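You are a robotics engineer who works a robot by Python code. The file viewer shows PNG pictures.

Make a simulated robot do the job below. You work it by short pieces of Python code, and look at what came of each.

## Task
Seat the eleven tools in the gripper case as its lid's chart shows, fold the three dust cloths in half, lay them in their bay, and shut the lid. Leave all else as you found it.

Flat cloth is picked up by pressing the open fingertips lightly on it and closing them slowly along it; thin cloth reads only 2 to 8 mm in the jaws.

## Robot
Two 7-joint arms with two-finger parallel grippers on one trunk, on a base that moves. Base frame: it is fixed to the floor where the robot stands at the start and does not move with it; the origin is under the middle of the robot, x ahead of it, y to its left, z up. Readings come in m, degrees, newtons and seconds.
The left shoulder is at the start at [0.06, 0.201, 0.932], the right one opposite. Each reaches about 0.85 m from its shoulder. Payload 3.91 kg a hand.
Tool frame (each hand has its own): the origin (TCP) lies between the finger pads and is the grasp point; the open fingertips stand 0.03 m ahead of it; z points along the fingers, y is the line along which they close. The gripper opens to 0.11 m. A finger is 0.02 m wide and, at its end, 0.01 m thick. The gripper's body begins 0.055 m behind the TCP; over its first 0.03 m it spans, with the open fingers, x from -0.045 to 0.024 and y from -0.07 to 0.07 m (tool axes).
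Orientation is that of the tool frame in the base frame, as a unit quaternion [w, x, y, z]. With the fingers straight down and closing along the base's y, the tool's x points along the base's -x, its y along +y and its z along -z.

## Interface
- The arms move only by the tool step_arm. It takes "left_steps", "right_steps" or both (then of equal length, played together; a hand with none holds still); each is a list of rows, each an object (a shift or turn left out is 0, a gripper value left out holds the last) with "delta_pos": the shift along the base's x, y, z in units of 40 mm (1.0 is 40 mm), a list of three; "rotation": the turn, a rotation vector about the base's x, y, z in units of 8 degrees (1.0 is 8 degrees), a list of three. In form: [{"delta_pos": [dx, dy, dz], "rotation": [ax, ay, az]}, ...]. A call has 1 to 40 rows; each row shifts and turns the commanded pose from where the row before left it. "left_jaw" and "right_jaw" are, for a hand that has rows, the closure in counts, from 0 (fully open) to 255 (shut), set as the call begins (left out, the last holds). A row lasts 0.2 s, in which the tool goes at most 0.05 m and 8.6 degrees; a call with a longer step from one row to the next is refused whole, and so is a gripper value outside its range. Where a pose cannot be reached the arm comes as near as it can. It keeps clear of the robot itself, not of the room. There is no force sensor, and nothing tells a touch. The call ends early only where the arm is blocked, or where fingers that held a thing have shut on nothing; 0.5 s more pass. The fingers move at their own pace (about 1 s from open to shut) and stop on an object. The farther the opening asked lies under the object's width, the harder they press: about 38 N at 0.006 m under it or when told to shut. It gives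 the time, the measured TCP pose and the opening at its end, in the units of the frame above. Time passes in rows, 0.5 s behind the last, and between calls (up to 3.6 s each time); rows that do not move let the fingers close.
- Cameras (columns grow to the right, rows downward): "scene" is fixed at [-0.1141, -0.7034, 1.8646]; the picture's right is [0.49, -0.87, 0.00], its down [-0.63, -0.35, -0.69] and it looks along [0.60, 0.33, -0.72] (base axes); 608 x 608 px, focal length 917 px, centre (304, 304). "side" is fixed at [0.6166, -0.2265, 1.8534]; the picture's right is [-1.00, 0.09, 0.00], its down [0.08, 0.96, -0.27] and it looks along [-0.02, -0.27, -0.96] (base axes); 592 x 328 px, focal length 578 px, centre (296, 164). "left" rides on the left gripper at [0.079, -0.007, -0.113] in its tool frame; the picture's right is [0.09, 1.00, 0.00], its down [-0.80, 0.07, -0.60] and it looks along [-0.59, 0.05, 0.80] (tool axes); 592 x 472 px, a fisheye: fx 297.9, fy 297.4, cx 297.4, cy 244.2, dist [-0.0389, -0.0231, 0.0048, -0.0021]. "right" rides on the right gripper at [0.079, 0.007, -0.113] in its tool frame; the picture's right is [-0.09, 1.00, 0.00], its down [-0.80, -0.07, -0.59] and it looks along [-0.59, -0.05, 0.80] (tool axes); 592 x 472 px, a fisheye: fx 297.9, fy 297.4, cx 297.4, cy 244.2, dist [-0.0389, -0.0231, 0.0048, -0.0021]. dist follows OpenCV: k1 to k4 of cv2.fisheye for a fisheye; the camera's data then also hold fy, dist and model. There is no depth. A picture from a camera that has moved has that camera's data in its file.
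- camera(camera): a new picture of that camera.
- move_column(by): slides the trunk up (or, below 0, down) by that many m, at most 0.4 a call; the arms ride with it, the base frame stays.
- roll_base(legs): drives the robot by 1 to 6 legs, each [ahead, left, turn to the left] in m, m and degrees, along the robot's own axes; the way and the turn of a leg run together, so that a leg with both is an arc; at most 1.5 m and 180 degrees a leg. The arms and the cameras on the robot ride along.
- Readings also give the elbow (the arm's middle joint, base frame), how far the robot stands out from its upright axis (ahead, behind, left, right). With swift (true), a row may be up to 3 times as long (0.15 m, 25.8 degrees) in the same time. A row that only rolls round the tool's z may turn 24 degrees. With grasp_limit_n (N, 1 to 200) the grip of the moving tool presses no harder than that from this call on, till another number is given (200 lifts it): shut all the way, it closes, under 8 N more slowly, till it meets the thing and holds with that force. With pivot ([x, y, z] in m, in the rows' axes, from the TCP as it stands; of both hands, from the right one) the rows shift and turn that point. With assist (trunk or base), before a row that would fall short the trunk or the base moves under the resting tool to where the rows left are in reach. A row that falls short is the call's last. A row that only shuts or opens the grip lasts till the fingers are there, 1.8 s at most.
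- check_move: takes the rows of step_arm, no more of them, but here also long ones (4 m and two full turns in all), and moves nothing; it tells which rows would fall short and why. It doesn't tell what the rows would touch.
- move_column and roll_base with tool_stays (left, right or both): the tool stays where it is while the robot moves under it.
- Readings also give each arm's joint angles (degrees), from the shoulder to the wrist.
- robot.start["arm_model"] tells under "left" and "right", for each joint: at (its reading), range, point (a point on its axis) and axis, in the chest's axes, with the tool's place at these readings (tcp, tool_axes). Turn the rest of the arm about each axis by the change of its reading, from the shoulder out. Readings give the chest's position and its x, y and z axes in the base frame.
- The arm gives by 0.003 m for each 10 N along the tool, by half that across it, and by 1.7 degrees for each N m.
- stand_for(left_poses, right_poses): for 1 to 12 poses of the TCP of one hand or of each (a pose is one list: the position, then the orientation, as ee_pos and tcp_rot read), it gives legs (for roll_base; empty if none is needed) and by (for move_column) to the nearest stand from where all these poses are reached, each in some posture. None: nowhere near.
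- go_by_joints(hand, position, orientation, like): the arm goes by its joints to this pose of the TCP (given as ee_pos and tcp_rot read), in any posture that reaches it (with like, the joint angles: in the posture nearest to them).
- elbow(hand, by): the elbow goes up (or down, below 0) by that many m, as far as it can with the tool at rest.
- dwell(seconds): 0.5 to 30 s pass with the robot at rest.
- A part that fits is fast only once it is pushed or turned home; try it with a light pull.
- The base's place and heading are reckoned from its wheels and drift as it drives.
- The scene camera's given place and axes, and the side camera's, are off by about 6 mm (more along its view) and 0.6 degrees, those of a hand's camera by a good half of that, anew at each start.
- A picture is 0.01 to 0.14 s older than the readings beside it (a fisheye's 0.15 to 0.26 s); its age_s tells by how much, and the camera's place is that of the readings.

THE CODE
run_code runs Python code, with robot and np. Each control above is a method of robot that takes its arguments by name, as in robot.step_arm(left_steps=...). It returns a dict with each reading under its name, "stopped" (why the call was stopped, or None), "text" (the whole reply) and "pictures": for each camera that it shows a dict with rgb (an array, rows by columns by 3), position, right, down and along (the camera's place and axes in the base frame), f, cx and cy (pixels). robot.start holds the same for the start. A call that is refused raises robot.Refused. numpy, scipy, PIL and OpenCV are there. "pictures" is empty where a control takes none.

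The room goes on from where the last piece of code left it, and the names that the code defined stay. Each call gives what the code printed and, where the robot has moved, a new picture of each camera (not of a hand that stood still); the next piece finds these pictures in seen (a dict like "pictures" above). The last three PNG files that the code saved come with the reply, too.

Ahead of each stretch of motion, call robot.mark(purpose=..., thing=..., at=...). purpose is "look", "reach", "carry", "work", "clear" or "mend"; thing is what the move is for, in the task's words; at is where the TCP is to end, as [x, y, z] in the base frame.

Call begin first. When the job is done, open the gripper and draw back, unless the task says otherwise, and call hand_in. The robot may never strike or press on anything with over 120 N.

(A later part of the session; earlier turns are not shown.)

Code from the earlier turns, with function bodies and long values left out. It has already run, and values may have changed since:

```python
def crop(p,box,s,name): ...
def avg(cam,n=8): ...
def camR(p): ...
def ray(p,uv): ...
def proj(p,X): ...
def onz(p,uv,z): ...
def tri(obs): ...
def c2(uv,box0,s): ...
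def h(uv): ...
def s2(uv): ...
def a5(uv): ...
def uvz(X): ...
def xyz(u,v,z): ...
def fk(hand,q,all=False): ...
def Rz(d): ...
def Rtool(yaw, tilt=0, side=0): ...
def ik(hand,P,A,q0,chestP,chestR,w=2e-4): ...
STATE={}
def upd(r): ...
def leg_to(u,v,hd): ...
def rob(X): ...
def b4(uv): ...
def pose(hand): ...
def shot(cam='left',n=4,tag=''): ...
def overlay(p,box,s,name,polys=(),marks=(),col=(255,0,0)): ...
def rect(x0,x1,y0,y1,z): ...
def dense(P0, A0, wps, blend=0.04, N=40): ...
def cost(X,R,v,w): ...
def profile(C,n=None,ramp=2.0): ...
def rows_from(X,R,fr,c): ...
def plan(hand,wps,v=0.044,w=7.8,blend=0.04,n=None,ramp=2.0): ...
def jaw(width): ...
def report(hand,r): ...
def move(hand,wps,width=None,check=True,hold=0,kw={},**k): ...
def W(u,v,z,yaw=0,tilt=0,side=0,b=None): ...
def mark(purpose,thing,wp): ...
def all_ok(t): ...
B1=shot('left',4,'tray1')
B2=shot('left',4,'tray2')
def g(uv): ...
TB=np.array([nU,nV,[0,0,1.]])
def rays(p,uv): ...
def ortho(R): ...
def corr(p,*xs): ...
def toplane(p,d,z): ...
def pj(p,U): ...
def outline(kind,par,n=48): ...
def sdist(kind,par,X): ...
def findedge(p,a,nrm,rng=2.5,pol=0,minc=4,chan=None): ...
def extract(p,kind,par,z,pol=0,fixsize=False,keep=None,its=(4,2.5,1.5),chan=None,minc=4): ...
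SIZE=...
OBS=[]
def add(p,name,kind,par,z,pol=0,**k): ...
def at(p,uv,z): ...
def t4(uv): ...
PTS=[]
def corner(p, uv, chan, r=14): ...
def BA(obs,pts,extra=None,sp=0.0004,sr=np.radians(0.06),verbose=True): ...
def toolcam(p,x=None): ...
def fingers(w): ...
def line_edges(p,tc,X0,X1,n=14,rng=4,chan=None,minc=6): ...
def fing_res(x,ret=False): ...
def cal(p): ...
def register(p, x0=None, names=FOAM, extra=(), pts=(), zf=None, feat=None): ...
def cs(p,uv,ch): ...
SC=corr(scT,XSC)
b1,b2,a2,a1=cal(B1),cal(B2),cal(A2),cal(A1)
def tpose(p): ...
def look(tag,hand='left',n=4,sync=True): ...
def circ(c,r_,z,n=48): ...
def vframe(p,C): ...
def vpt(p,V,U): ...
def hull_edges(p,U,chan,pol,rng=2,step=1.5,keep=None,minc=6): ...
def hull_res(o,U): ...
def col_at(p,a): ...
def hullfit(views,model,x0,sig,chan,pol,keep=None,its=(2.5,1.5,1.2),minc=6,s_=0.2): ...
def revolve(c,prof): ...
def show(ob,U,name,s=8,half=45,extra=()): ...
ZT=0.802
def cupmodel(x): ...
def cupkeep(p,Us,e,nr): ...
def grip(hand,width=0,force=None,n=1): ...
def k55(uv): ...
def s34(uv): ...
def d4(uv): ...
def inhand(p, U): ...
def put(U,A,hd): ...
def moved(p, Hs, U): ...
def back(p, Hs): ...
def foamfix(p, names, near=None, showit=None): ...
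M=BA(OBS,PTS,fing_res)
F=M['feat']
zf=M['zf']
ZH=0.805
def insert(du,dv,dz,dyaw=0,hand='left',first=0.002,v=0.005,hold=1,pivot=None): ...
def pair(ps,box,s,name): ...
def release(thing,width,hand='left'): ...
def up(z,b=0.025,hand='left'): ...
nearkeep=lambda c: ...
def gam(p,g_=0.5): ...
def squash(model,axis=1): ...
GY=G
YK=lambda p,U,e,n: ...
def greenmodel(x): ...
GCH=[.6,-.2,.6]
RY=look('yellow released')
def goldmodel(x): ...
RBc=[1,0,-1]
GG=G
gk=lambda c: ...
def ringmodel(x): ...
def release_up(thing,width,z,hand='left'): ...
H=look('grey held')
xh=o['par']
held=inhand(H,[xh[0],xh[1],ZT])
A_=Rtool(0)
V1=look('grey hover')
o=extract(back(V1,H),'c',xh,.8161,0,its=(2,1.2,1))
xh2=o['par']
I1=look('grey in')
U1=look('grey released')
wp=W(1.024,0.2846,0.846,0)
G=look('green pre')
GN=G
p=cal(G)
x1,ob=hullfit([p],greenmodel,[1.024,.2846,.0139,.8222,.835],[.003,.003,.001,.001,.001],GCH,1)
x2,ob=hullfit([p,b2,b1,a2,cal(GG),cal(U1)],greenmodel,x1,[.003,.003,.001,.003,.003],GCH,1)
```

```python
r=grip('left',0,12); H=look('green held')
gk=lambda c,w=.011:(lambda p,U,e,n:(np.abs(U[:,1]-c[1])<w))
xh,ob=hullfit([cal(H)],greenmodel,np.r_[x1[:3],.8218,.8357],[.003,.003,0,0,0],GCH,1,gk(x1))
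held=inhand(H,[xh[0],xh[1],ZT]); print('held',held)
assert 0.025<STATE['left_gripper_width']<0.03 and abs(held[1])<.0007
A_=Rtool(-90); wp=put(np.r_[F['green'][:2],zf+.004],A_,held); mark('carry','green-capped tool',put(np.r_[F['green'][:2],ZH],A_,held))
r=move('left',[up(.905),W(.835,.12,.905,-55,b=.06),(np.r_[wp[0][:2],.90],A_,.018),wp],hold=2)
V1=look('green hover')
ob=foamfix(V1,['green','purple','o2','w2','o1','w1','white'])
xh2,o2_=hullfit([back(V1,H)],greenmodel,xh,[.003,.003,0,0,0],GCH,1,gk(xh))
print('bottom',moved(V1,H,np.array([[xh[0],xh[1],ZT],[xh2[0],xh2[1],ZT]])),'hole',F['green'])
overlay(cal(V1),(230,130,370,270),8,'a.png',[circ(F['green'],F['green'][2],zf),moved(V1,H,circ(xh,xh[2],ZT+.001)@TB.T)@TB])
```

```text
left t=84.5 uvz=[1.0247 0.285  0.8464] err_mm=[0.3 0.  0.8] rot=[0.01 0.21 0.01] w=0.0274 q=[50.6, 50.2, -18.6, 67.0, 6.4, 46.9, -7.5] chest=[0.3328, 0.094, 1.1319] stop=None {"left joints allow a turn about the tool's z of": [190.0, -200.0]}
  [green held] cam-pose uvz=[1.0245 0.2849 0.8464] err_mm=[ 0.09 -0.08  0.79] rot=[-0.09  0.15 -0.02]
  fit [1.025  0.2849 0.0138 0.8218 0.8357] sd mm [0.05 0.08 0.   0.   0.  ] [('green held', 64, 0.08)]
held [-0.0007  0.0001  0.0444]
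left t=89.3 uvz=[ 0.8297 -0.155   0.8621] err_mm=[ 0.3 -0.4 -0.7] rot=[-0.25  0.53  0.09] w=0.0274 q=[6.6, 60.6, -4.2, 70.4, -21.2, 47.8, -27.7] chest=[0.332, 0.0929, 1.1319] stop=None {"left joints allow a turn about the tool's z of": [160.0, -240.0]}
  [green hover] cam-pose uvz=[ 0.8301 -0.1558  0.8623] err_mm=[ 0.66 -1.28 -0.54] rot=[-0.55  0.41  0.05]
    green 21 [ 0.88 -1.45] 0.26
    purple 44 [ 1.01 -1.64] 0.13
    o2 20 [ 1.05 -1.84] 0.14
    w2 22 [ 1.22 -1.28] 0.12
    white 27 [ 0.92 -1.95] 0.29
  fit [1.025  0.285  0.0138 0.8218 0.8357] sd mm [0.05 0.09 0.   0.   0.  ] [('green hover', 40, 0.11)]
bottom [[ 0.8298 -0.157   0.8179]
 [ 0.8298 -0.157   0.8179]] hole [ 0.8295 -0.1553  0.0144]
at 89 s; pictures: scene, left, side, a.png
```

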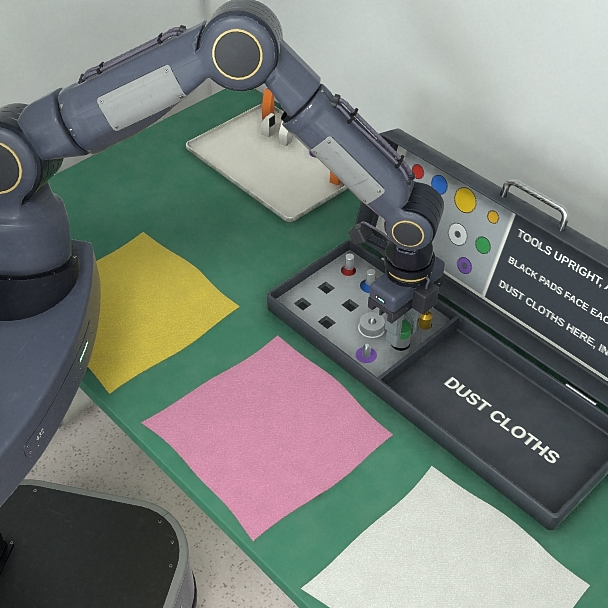

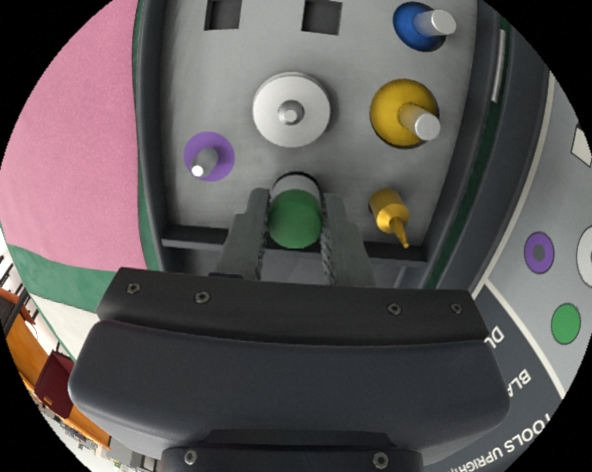

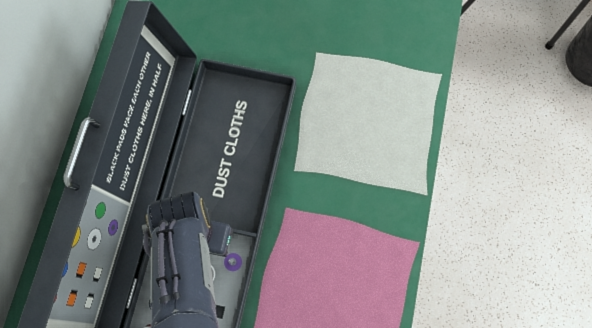

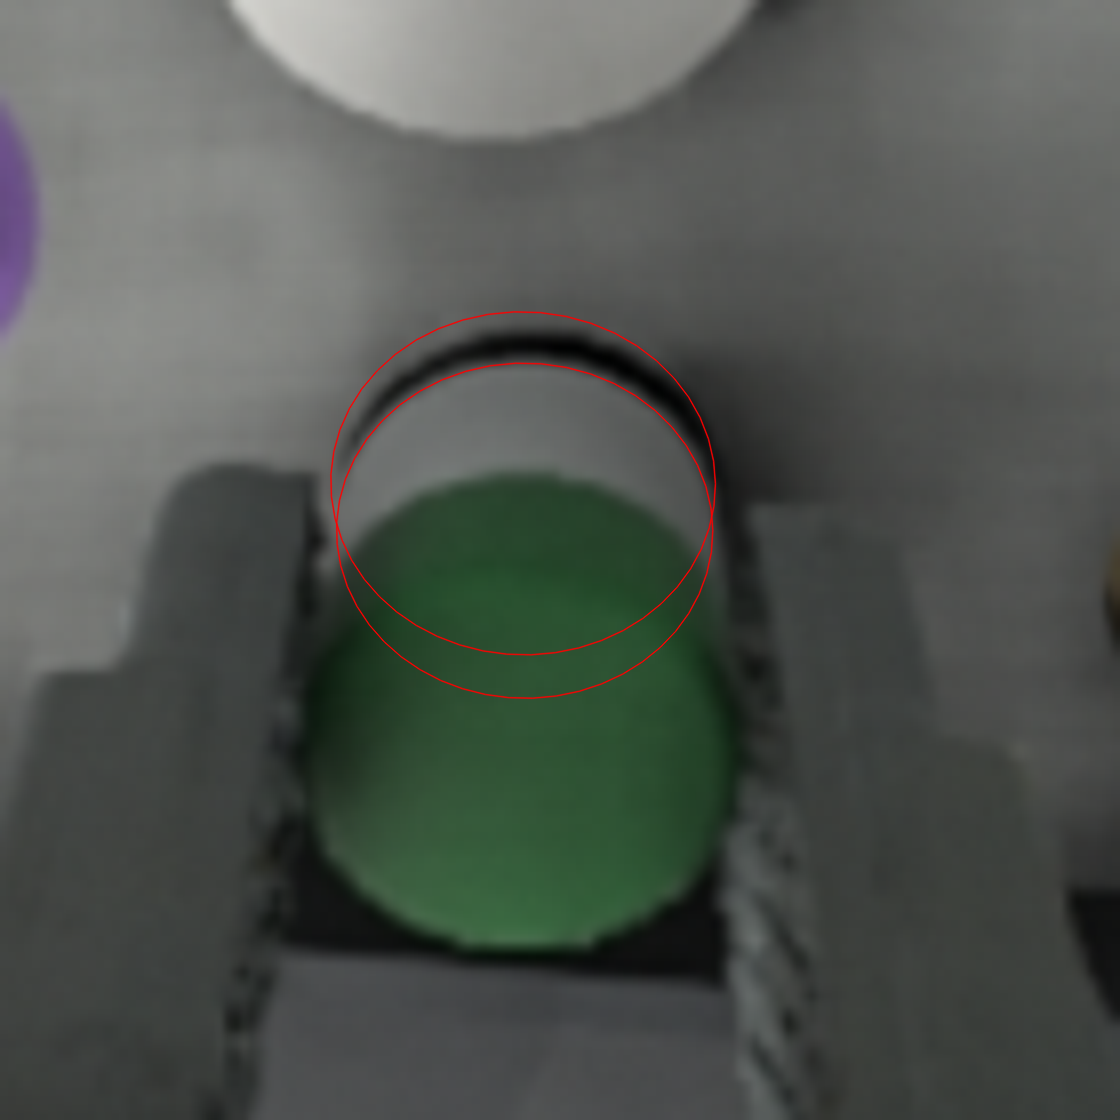

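```python
def addfoam(p,names):
    q=cal(p)
    for k in names:
        o=extract(q,SIZE[k][0],M['feat'][k],M['zf'],SIZE[k][2],its=(4,2,1.2),fixsize=True)
        if o and o['n']>=40: o['shot']=p;o['name']=k;OBS.append(o)
addfoam(V1,['purple','o2','w2'])
r=insert(0.0005,0.0001,ZH+.0003-0.8179,v=0.004)
I1=look('green in')
ob=foamfix(I1,['purple'])
print('bottom if unmoved',moved(I1,H,np.array([[xh[0],xh[1],ZT]])))
pair([V1,I1],(250,160,345,270),8,'a.png')
```

```text
left t=90.5 uvz=[ 0.8295 -0.1546  0.8498] err_mm=[-1.1  1.1  0.1] rot=[ 0.26 -0.37 -0.05] w=0.0274 q=[6.7, 62.0, -4.6, 70.0, -21.5, 46.7, -27.4] chest=[0.3318, 0.0928, 1.1319] stop=None {"left joints allow a turn about the tool's z of": [160.0, -240.0]}
  [green in] cam-pose uvz=[ 0.8299 -0.1555  0.85  ] err_mm=[-0.68  0.29  0.28] rot=[ 0.26 -0.29 -0.04]
    purple 45 [ 0.17 -1.58] 0.19
bottom if unmoved [[ 0.8299 -0.1564  0.8056]]
at 91 s; pictures: scene, left, side, a.png
```

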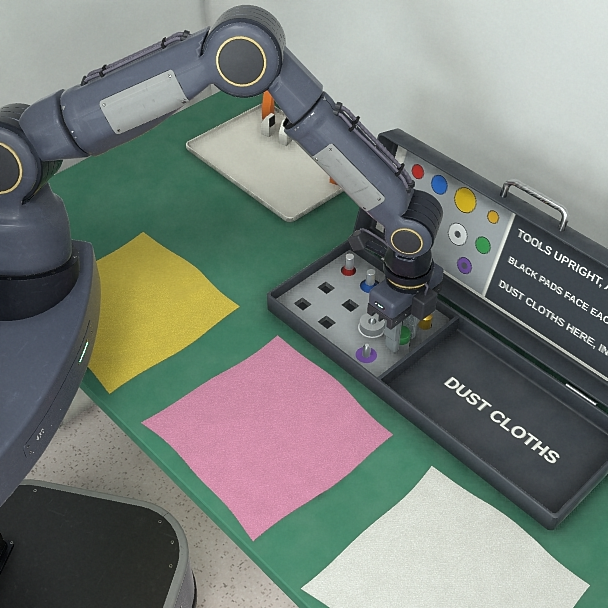

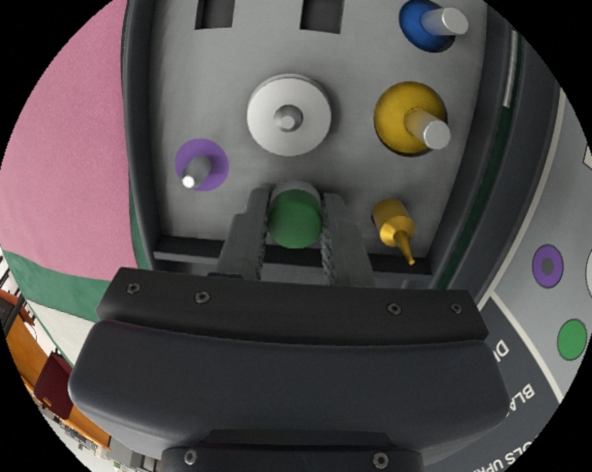

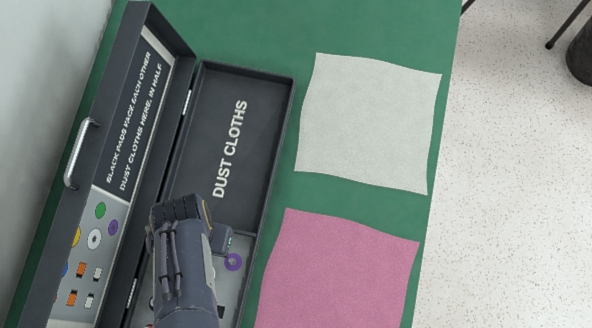

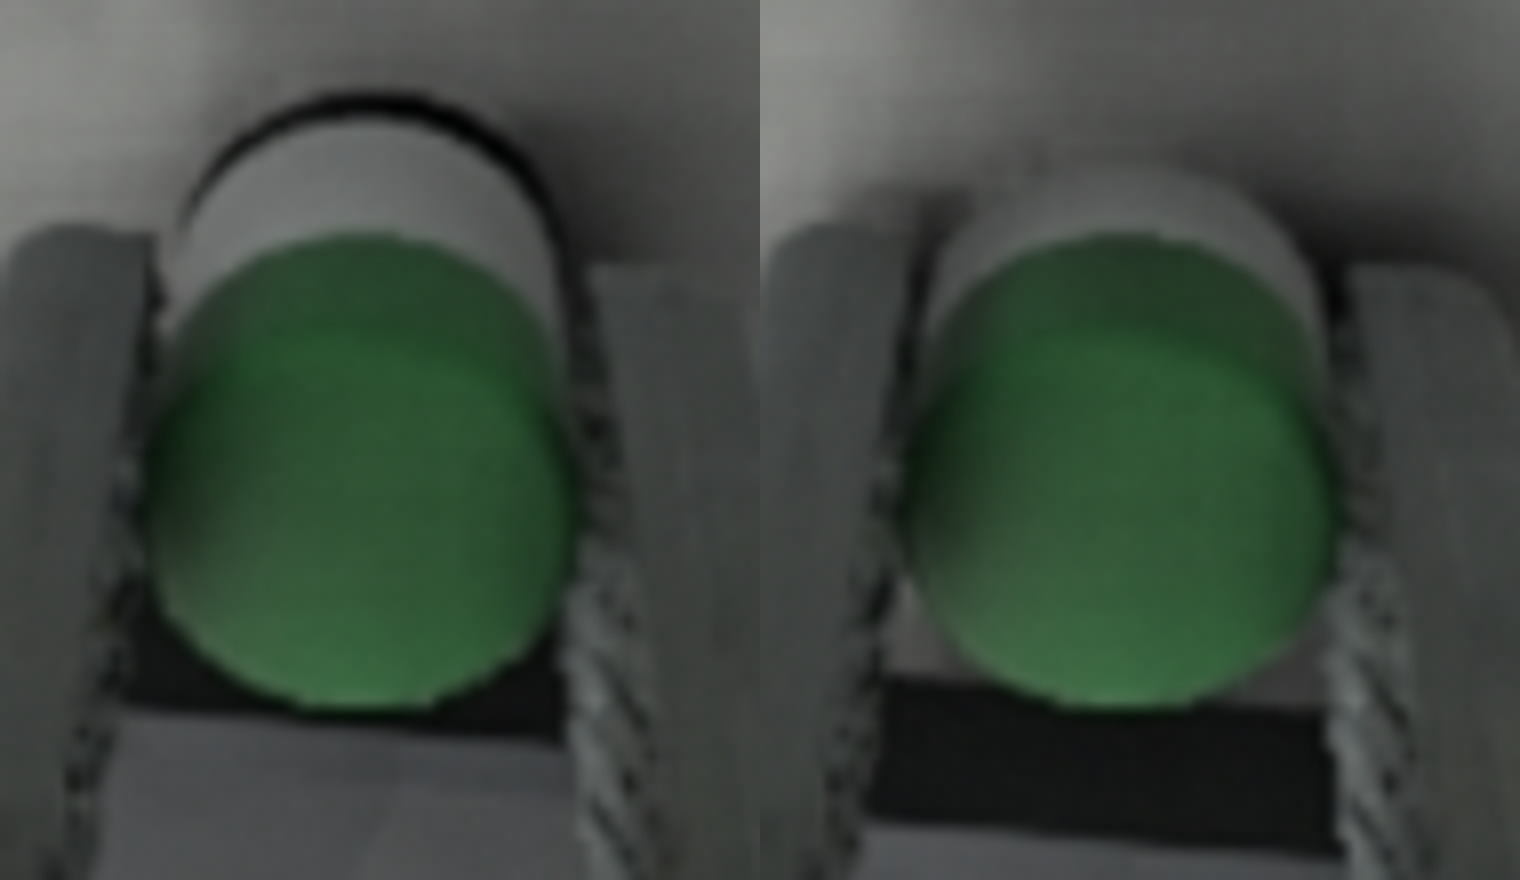

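```python
release_up('green-capped tool',0.038,0.895); U1=look('green released'); addfoam(U1,['purple','o2','w2','o1','w1'])
M=BA(OBS,PTS,fing_res,sp=0.0007); F=M['feat']; zf=M['zf']
def prism_pts(x,ch=0.001):
    u,v,yaw,A,B,z1,Ht,t=x[:8]
    prof=[(-A+ch,0,B-ch),(A-ch,0,B-ch),(-A,ch,B),(A,ch,B),(-A,z1,B),(A,Ht,B),(A-t,Ht,B)]
    L=np.array([(a,s*b,z) for a,z,b in prof for s in(-1,1)]); c,s=np.cos(yaw),np.sin(yaw)
    return np.c_[u+c*L[:,0]-s*L[:,1],v+s*L[:,0]+c*L[:,1],ZT+L[:,2]]
def prism_wire(x):
    U=prism_pts(x); return [U[[4,8,12,10,6,4]],U[[5,9,13,11,7,5]],U[[4,5]],U[[8,9]],U[[12,13]],U[[10,11]],U[[6,7]]]
b1,b2,gy,gn,gg,ry=[cal(a) for a in(B1,B2,GY,GN,GG,RY)]
def notbody(p,U,e,n): 
    c=col_at(p,e+3*n); return c.mean(1)>70
xor,ob=hullfit([b2,gy,gg,gn,SC],prism_pts,[1.0495,.1935,np.radians(22),.01,.009,.026,.061,.006],[.004,.004,.3,.0005,.0005,.005,.003,.002],RBc,-1,its=(4,3,2,1.5),minc=15)
print(np.degrees(xor[2])); show(ob[:4],prism_pts(xor),'a.png',s=6,half=48,extra=prism_wire(xor))
crop(U1,(150,30,480,270),4,'b.png')
```

```text
left t=92.2 uvz=[ 0.8293 -0.1548  0.8944] err_mm=[-0.6  0.7 -0.6] rot=[ 0.17 -0.11 -0.01] w=0.0375 q=[5.2, 56.9, -4.2, 71.4, -21.0, 50.9, -27.5] chest=[0.332, 0.093, 1.1319] stop=None {"left joints allow a turn about the tool's z of": [160.0, -240.0]}
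  [green released] cam-pose uvz=[ 0.8296 -0.1557  0.8944] err_mm=[-0.25 -0.19 -0.6 ] rot=[0.04 0.01 0.  ]
cost 231.7 cam rot deg [ 0.6576  0.0356 -0.122 ] +- [0.07   0.0718 0.052 ] t mm [ 2.0877  1.5034 -0.2516] +- [0.2197 0.3326 0.6918] zf 0.8144318841679098 0.0008941330437459492 zc 0.800366717945685
   case1 [-0.05 -0.01 -0.04] [ 0.08 -0.34  0.41]
   case2 [ 0.  -0.1  0.1] [-0.8   0.16  0.09]
   tray2 [ 0.01 -0.03  0.02] [-0.14  0.   -0.25]
   tray1 [ 0.03 -0.02 -0.03] [-0.73 -0.18 -0.53]
   stand [-0.02  0.    0.03] [-0.    0.41 -0.17]
   red hover [ 0.03  0.06 -0.03] [-0.26  0.    0.25]
   green hover [ 0.02 -0.02  0.  ] [-0.69 -0.88 -0.61]
   green released [ 0.03  0.05 -0.05] [ 0.25 -1.33 -0.48]
   purple [ 0.776  -0.1355  0.016 ]
   white [ 0.8223 -0.1041  0.0211]
   green [ 0.8296 -0.1559  0.0144]
   yellow [ 0.8861 -0.0977  0.0214]
   blue [ 0.8867 -0.0409  0.0164]
   red [0.8873 0.008  0.0125]
   gold [ 0.8854 -0.1565  0.0103]
   w1 [ 0.7817  0.0062  0.0096  0.0106 -0.011 ]
   w2 [ 0.7811 -0.0477  0.0096  0.0106 -0.0108]
   o1 [ 0.8335  0.0056  0.0096  0.0106 -0.0122]
   o2 [ 0.8329 -0.0483  0.0096  0.0106 -0.0109]
   t_greyh [0.9678 0.3089 0.0062 0.8161]
   t_purh [1.0812 0.2782 0.006  0.8178]
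   t_green [1.0239 0.2844 0.0139 0.8343]
   t_redb [0.9504 0.2356 0.012  0.8038]
   t_yelb [0.9951 0.3767 0.0214 0.8037]
   t_blueb [0.9379 0.3633 0.016  0.8067]
  fit [1.049  0.1929 0.2689 0.0097 0.0087 0.0245 0.0601 0.0066] sd mm [ 0.12  0.14 15.12  0.09  0.14  0.62  0.23  0.33] [('tray2', 88, 0.4), ('yellow pre', 103, 0.3), ('gold pre', 83, 0.29), ('green pre', 93, 0.12), (None, 56, 0.41)]
15.406069698382764
at 92 s; pictures: scene, left, side, a.png, b.png
```

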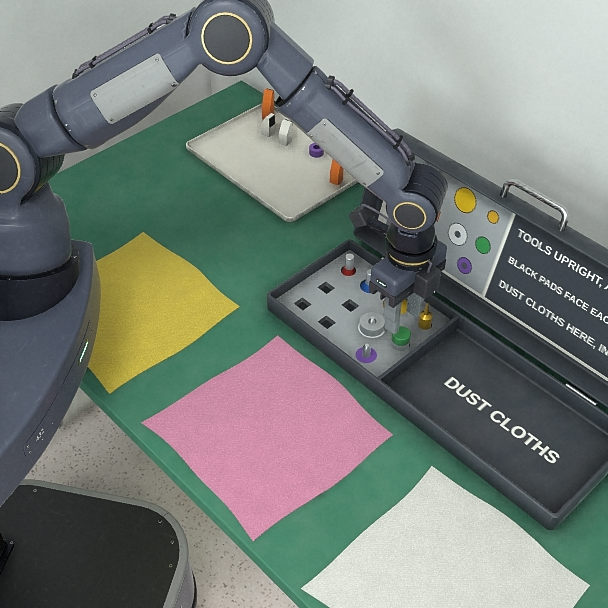

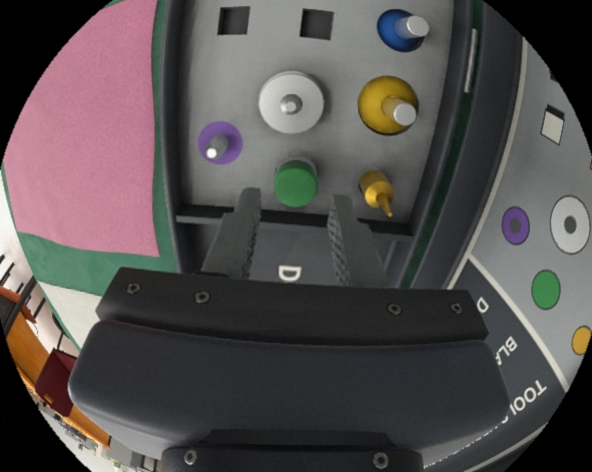

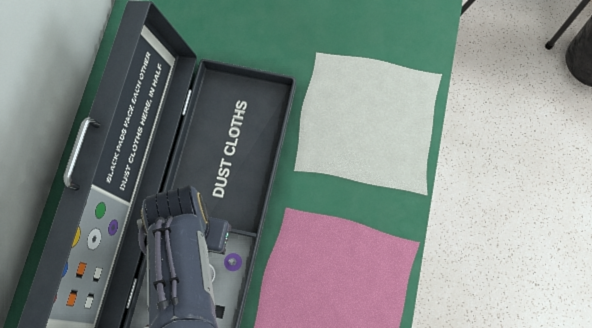

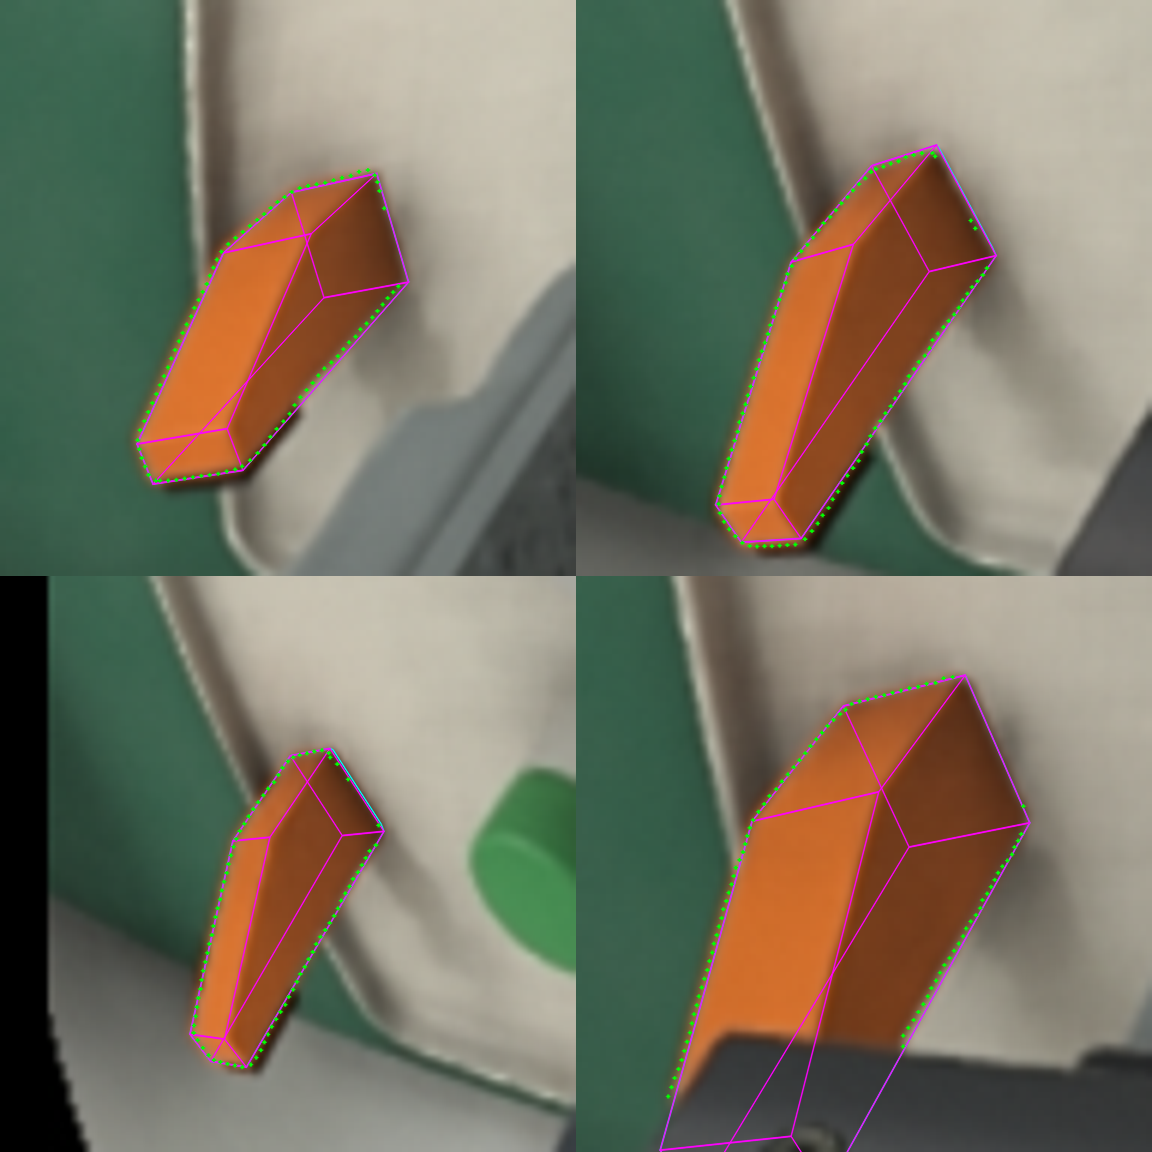

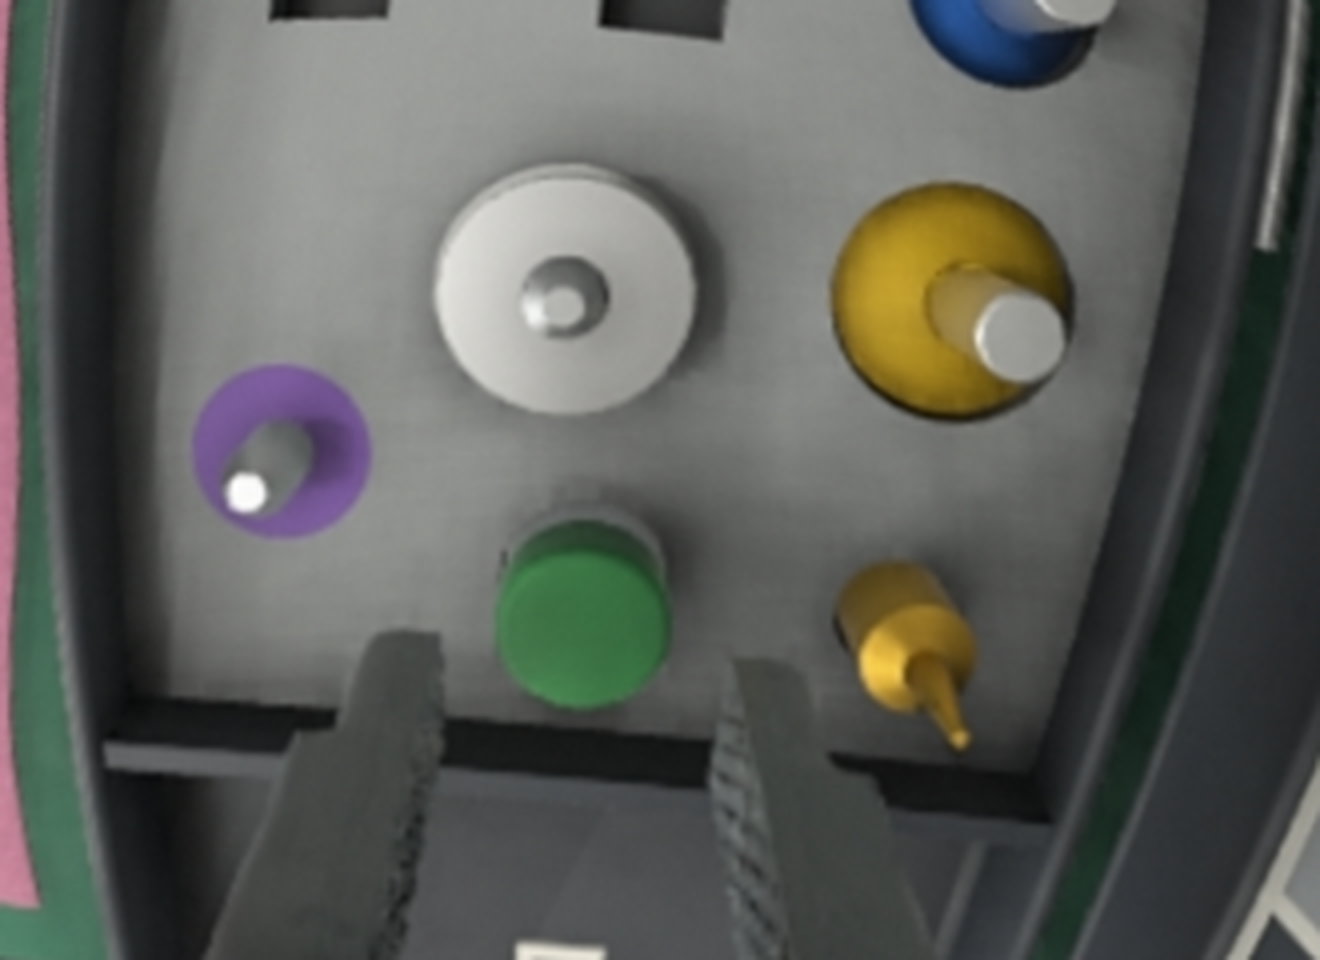

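```python
def tipat(u,v,z,yaw,tilt=0,side=0,b=None,ahead=0.03):
    A=Rtool(yaw,tilt,side); return (xyz(u,v,z)-A[:,2]*ahead,A)+(() if b is None else (b,))
wp=tipat(1.0825,0.278,0.8062,0,10); mark('reach','purple ring',wp)
r=move('left',[W(.85,.12,.91,-40,b=.06),tipat(1.0825,.278,.878,0,10,b=.025),wp],width=0.044,hold=2); G=look('purple pre'); GP=G
p=cal(G)
o=extract(p,'c',[1.0815,.278,.0062],.8163,1,its=(2.5,1.5,1)); print(o['par'],o['n'],round(o['rms'],2))
x1,ob=hullfit([p],ringmodel,[1.0815,.278,.0138,.8163],[.003,.003,.002,.002],[0,1,0],1); show(ob,ringmodel(x1),'a.png',s=8,half=60,extra=[circ(o['par'],o['par'][2],.8163)@TB.T])
```

```text
left t=96.9 uvz=[1.0776 0.2796 0.8367] err_mm=[0.3 1.6 1. ] rot=[ 0.02 -0.11 -0.06] w=0.0445 q=[51.5, 53.9, -17.2, 61.2, 6.9, 38.5, -7.2] chest=[0.3329, 0.094, 1.1319] stop=None {"left joints allow a turn about the tool's z of": [190.0, -200.0]}
  [purple pre] cam-pose uvz=[1.0773 0.2794 0.8367] err_mm=[-0.03  1.4   0.95] rot=[ 0.06 -0.1  -0.12]
[1.0842 0.2779 0.0064] 42 0.16
  fit [1.0835 0.2779 0.0133 0.8179] sd mm [0.16 0.07 0.11 0.32] [('purple pre', 95, 0.24)]
at 97 s; pictures: scene, left, side, a.png
```

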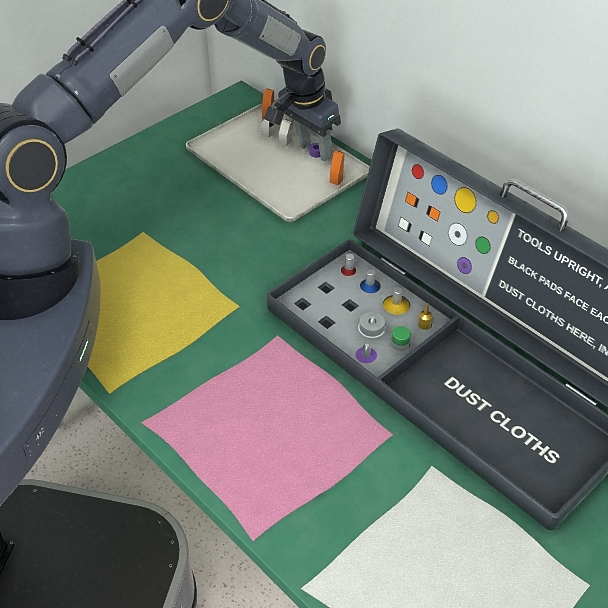

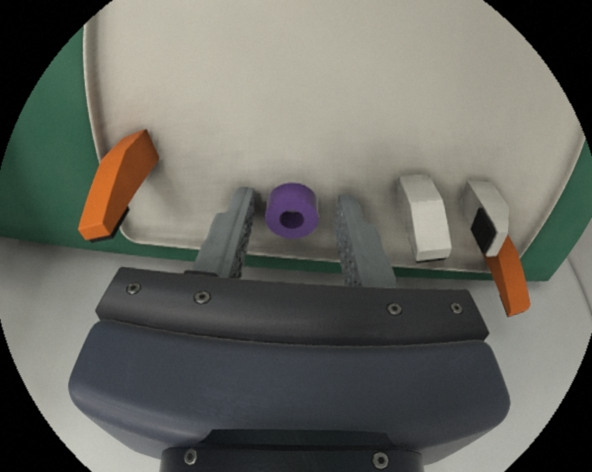

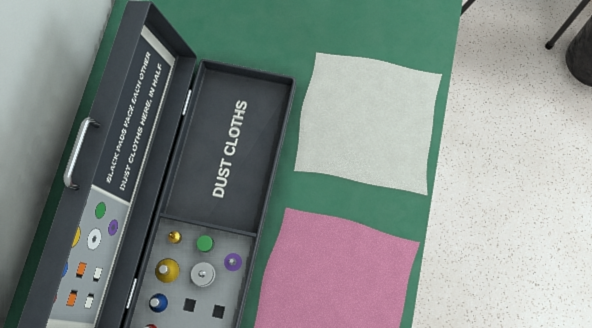

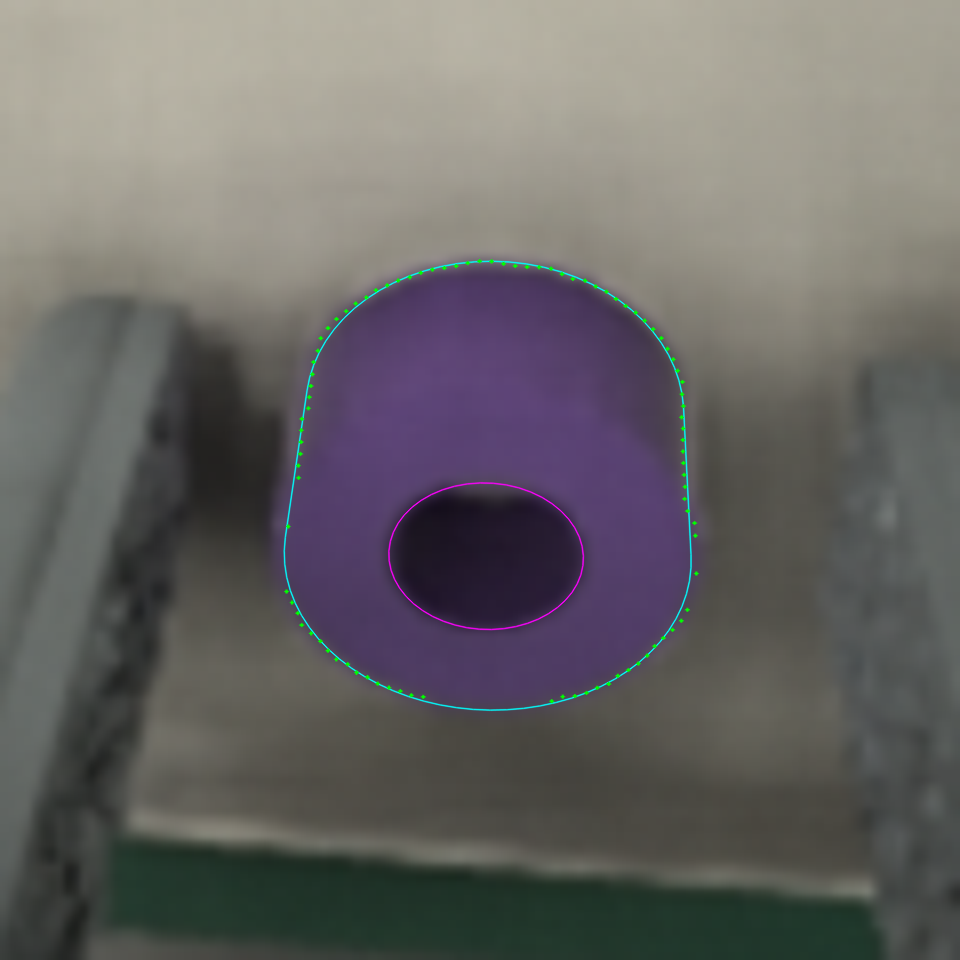

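```python
def shifted(U): return lambda x:U+x[:3]
sft,ob=hullfit([p],shifted(prism_pts(xor)),[.001,0,0],[.002,.002,.002],RBc,-1,its=(4,3,2,1.5),minc=15)
r=grip('left',0,12); H=look('purple held')
ZR=0.8165+sft[2]
o=extract(cal(H),'c',[1.0835,.279,.0064],ZR,1,its=(3,1.5,1)); print(o['par'],o['n'],round(o['rms'],2)); xh=o['par']
held=inhand(H,[xh[0],xh[1],ZT+sft[2]]); print('held',held)
assert 0.025<STATE['left_gripper_width']<0.03 and abs(held[1])<.0008
A_=Rtool(0,10); wp=put(np.r_[F['purple'][:2]+[.0002,.0005],0.840],A_,held); mark('carry','purple ring',put(np.r_[F['purple'][:2],zf],A_,held))
r=move('left',[up(.915),W(.80,.12,.91,0,10,b=.06),(np.r_[wp[0][:2],.897],A_,.015),wp],hold=2)
V1=look('purple hover')
ob=foamfix(V1,['purple','o2','w2','o1','w1'])
o=extract(back(V1,H),'c',xh,ZR,1,its=(2,1.2,1)); xh2=o['par']; print(xh2,o['n'],o['rms'])
print('bottom',moved(V1,H,np.array([[xh[0],xh[1],ZT+sft[2]],[xh2[0],xh2[1],ZT+sft[2]]])),'peg',F['purple'])
overlay(cal(V1),(230,130,370,270),8,'a.png',[circ(F['purple'],F['purple'][2],zf),circ(F['purple'],.0055,zf),circ(F['purple'],.003,.836),moved(V1,H,circ(xh,xh[2],ZR)@TB.T)@TB])
```

```text
fit [0.0003 0.0001 0.0015] sd mm [0.17 0.19 0.2 ] [('purple pre', 179, 0.11)]
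left t=98.7 uvz=[1.0781 0.2797 0.8361] err_mm=[ 0.8  0.3 -0.6] rot=[0.25 0.21 0.09] w=0.027 q=[51.5, 54.2, -17.4, 60.6, 6.8, 39.1, -6.9] chest=[0.3329, 0.0939, 1.1319] stop=None {"left joints allow a turn about the tool's z of": [190.0, -200.0]}
  [purple held] cam-pose uvz=[1.0779 0.2796 0.8359] err_mm=[ 0.62  0.22 -0.75] rot=[0.16 0.34 0.05]
[1.0823 0.2797 0.0062] 42 0.18
held [ 0.0012 -0.0001  0.0327]
left t=103.2 uvz=[ 0.7714 -0.1343  0.8727] err_mm=[-0.3  0.7  0.3] rot=[-0.04 -0.45  0.06] w=0.0268 q=[-23.6, 61.7, -38.6, 90.4, 8.5, 30.2, 52.7] chest=[0.3315, 0.093, 1.1319] stop=None {"left joints allow a turn about the tool's z of": [270.0, -160.0]}
  [purple hover] cam-pose uvz=[ 0.7711 -0.1343  0.8726] err_mm=[-0.54  0.64  0.14] rot=[ 0.17 -0.43  0.07]
    purple 35 [0.39 1.63] 0.18
    o2 48 [-0.26  1.13] 0.16
    w2 48 [0.14 1.31] 0.14
    o1 48 [-0.07  0.95] 0.14
    w1 48 [0.15 1.08] 0.11
[1.0822 0.2797 0.0062] 41 0.1829840281589136
bottom [[ 0.7759 -0.1342  0.8402]
 [ 0.7758 -0.1342  0.8402]] peg [ 0.776  -0.1355  0.016 ]
at 103 s; pictures: scene, left, side, a.png
```

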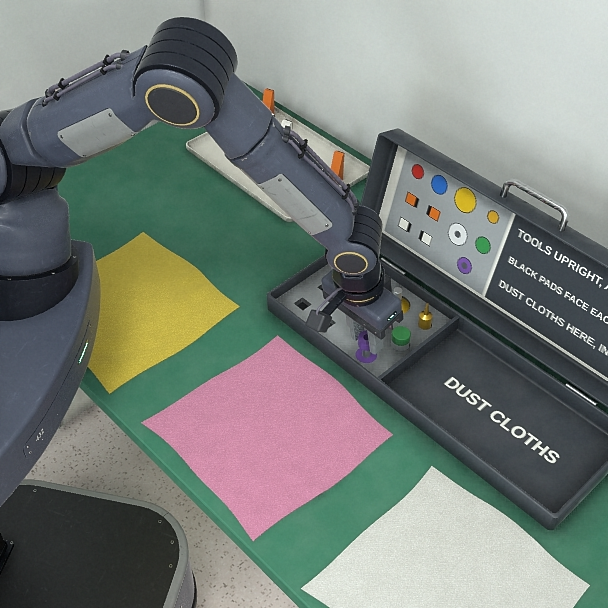

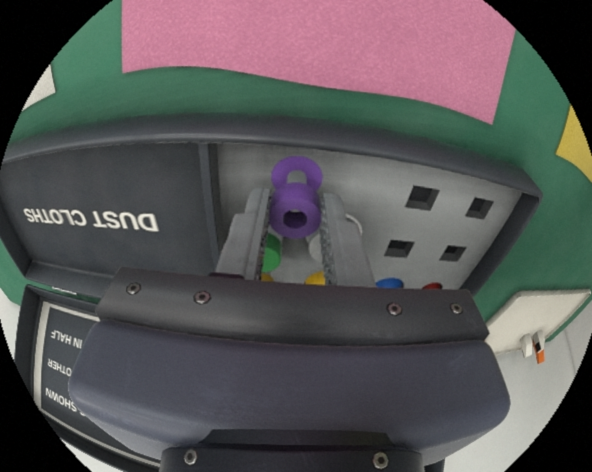

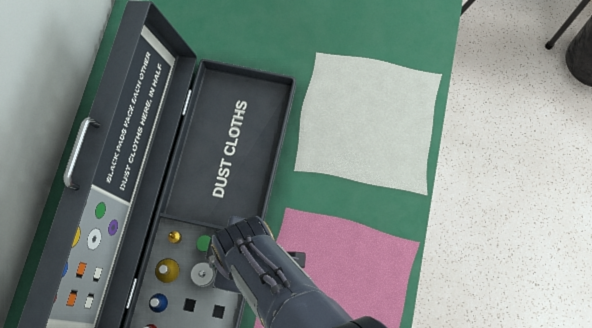

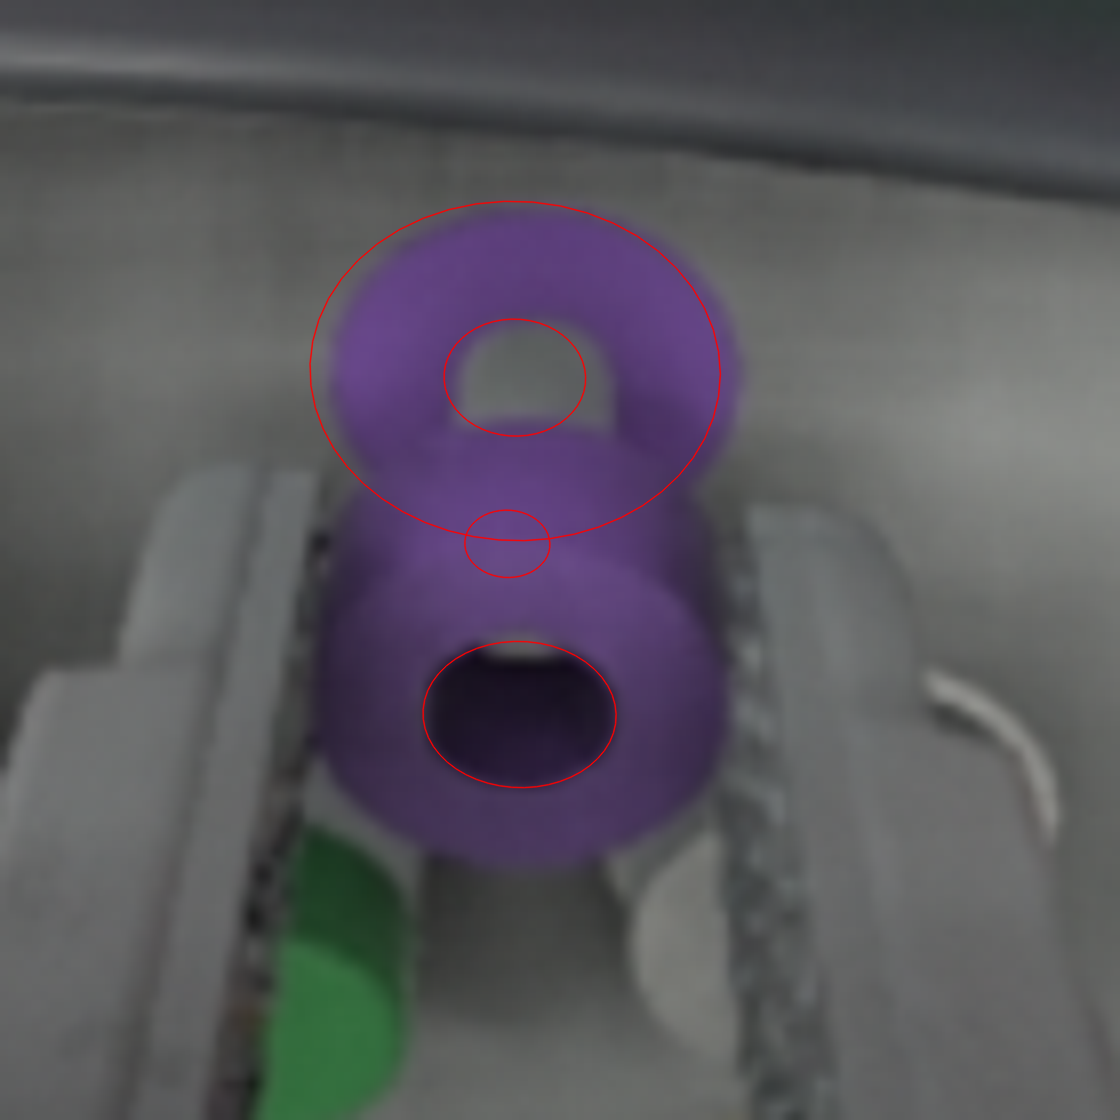

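```python
r=insert(0.0004,0.0003,zf+.0008-0.8402,v=0.005)
I1=look('purple in')
ob=foamfix(I1,['purple','w2','o2'])
print('bottom if unmoved',moved(I1,H,np.array([[xh[0],xh[1],ZT+sft[2]]])))
pair([V1,I1],(245,150,345,260),7.5,'a.png')
crop(GP,(385,160,545,325),8,'b.png')
```

```text
left t=104.9 uvz=[ 0.771  -0.1348  0.8482] err_mm=[-0.5 -0.8  0.6] rot=[-0.06  0.13 -0.01] w=0.0268 q=[-21.6, 64.7, -37.2, 89.3, 9.1, 27.9, 52.5] chest=[0.3311, 0.093, 1.1319] stop=None {"left joints allow a turn about the tool's z of": [280.0, -160.0]}
  [purple in] cam-pose uvz=[ 0.7707 -0.1349  0.848 ] err_mm=[-0.87 -0.91  0.45] rot=[-0.01  0.19 -0.08]
    purple 20 [-0.21  0.14] 0.27
    w2 48 [-0.39  0.19] 0.17
    o2 48 [-0.67  0.02] 0.17
bottom if unmoved [[ 0.7753 -0.1349  0.8156]]
at 105 s; pictures: scene, left, side, a.png, b.png
```

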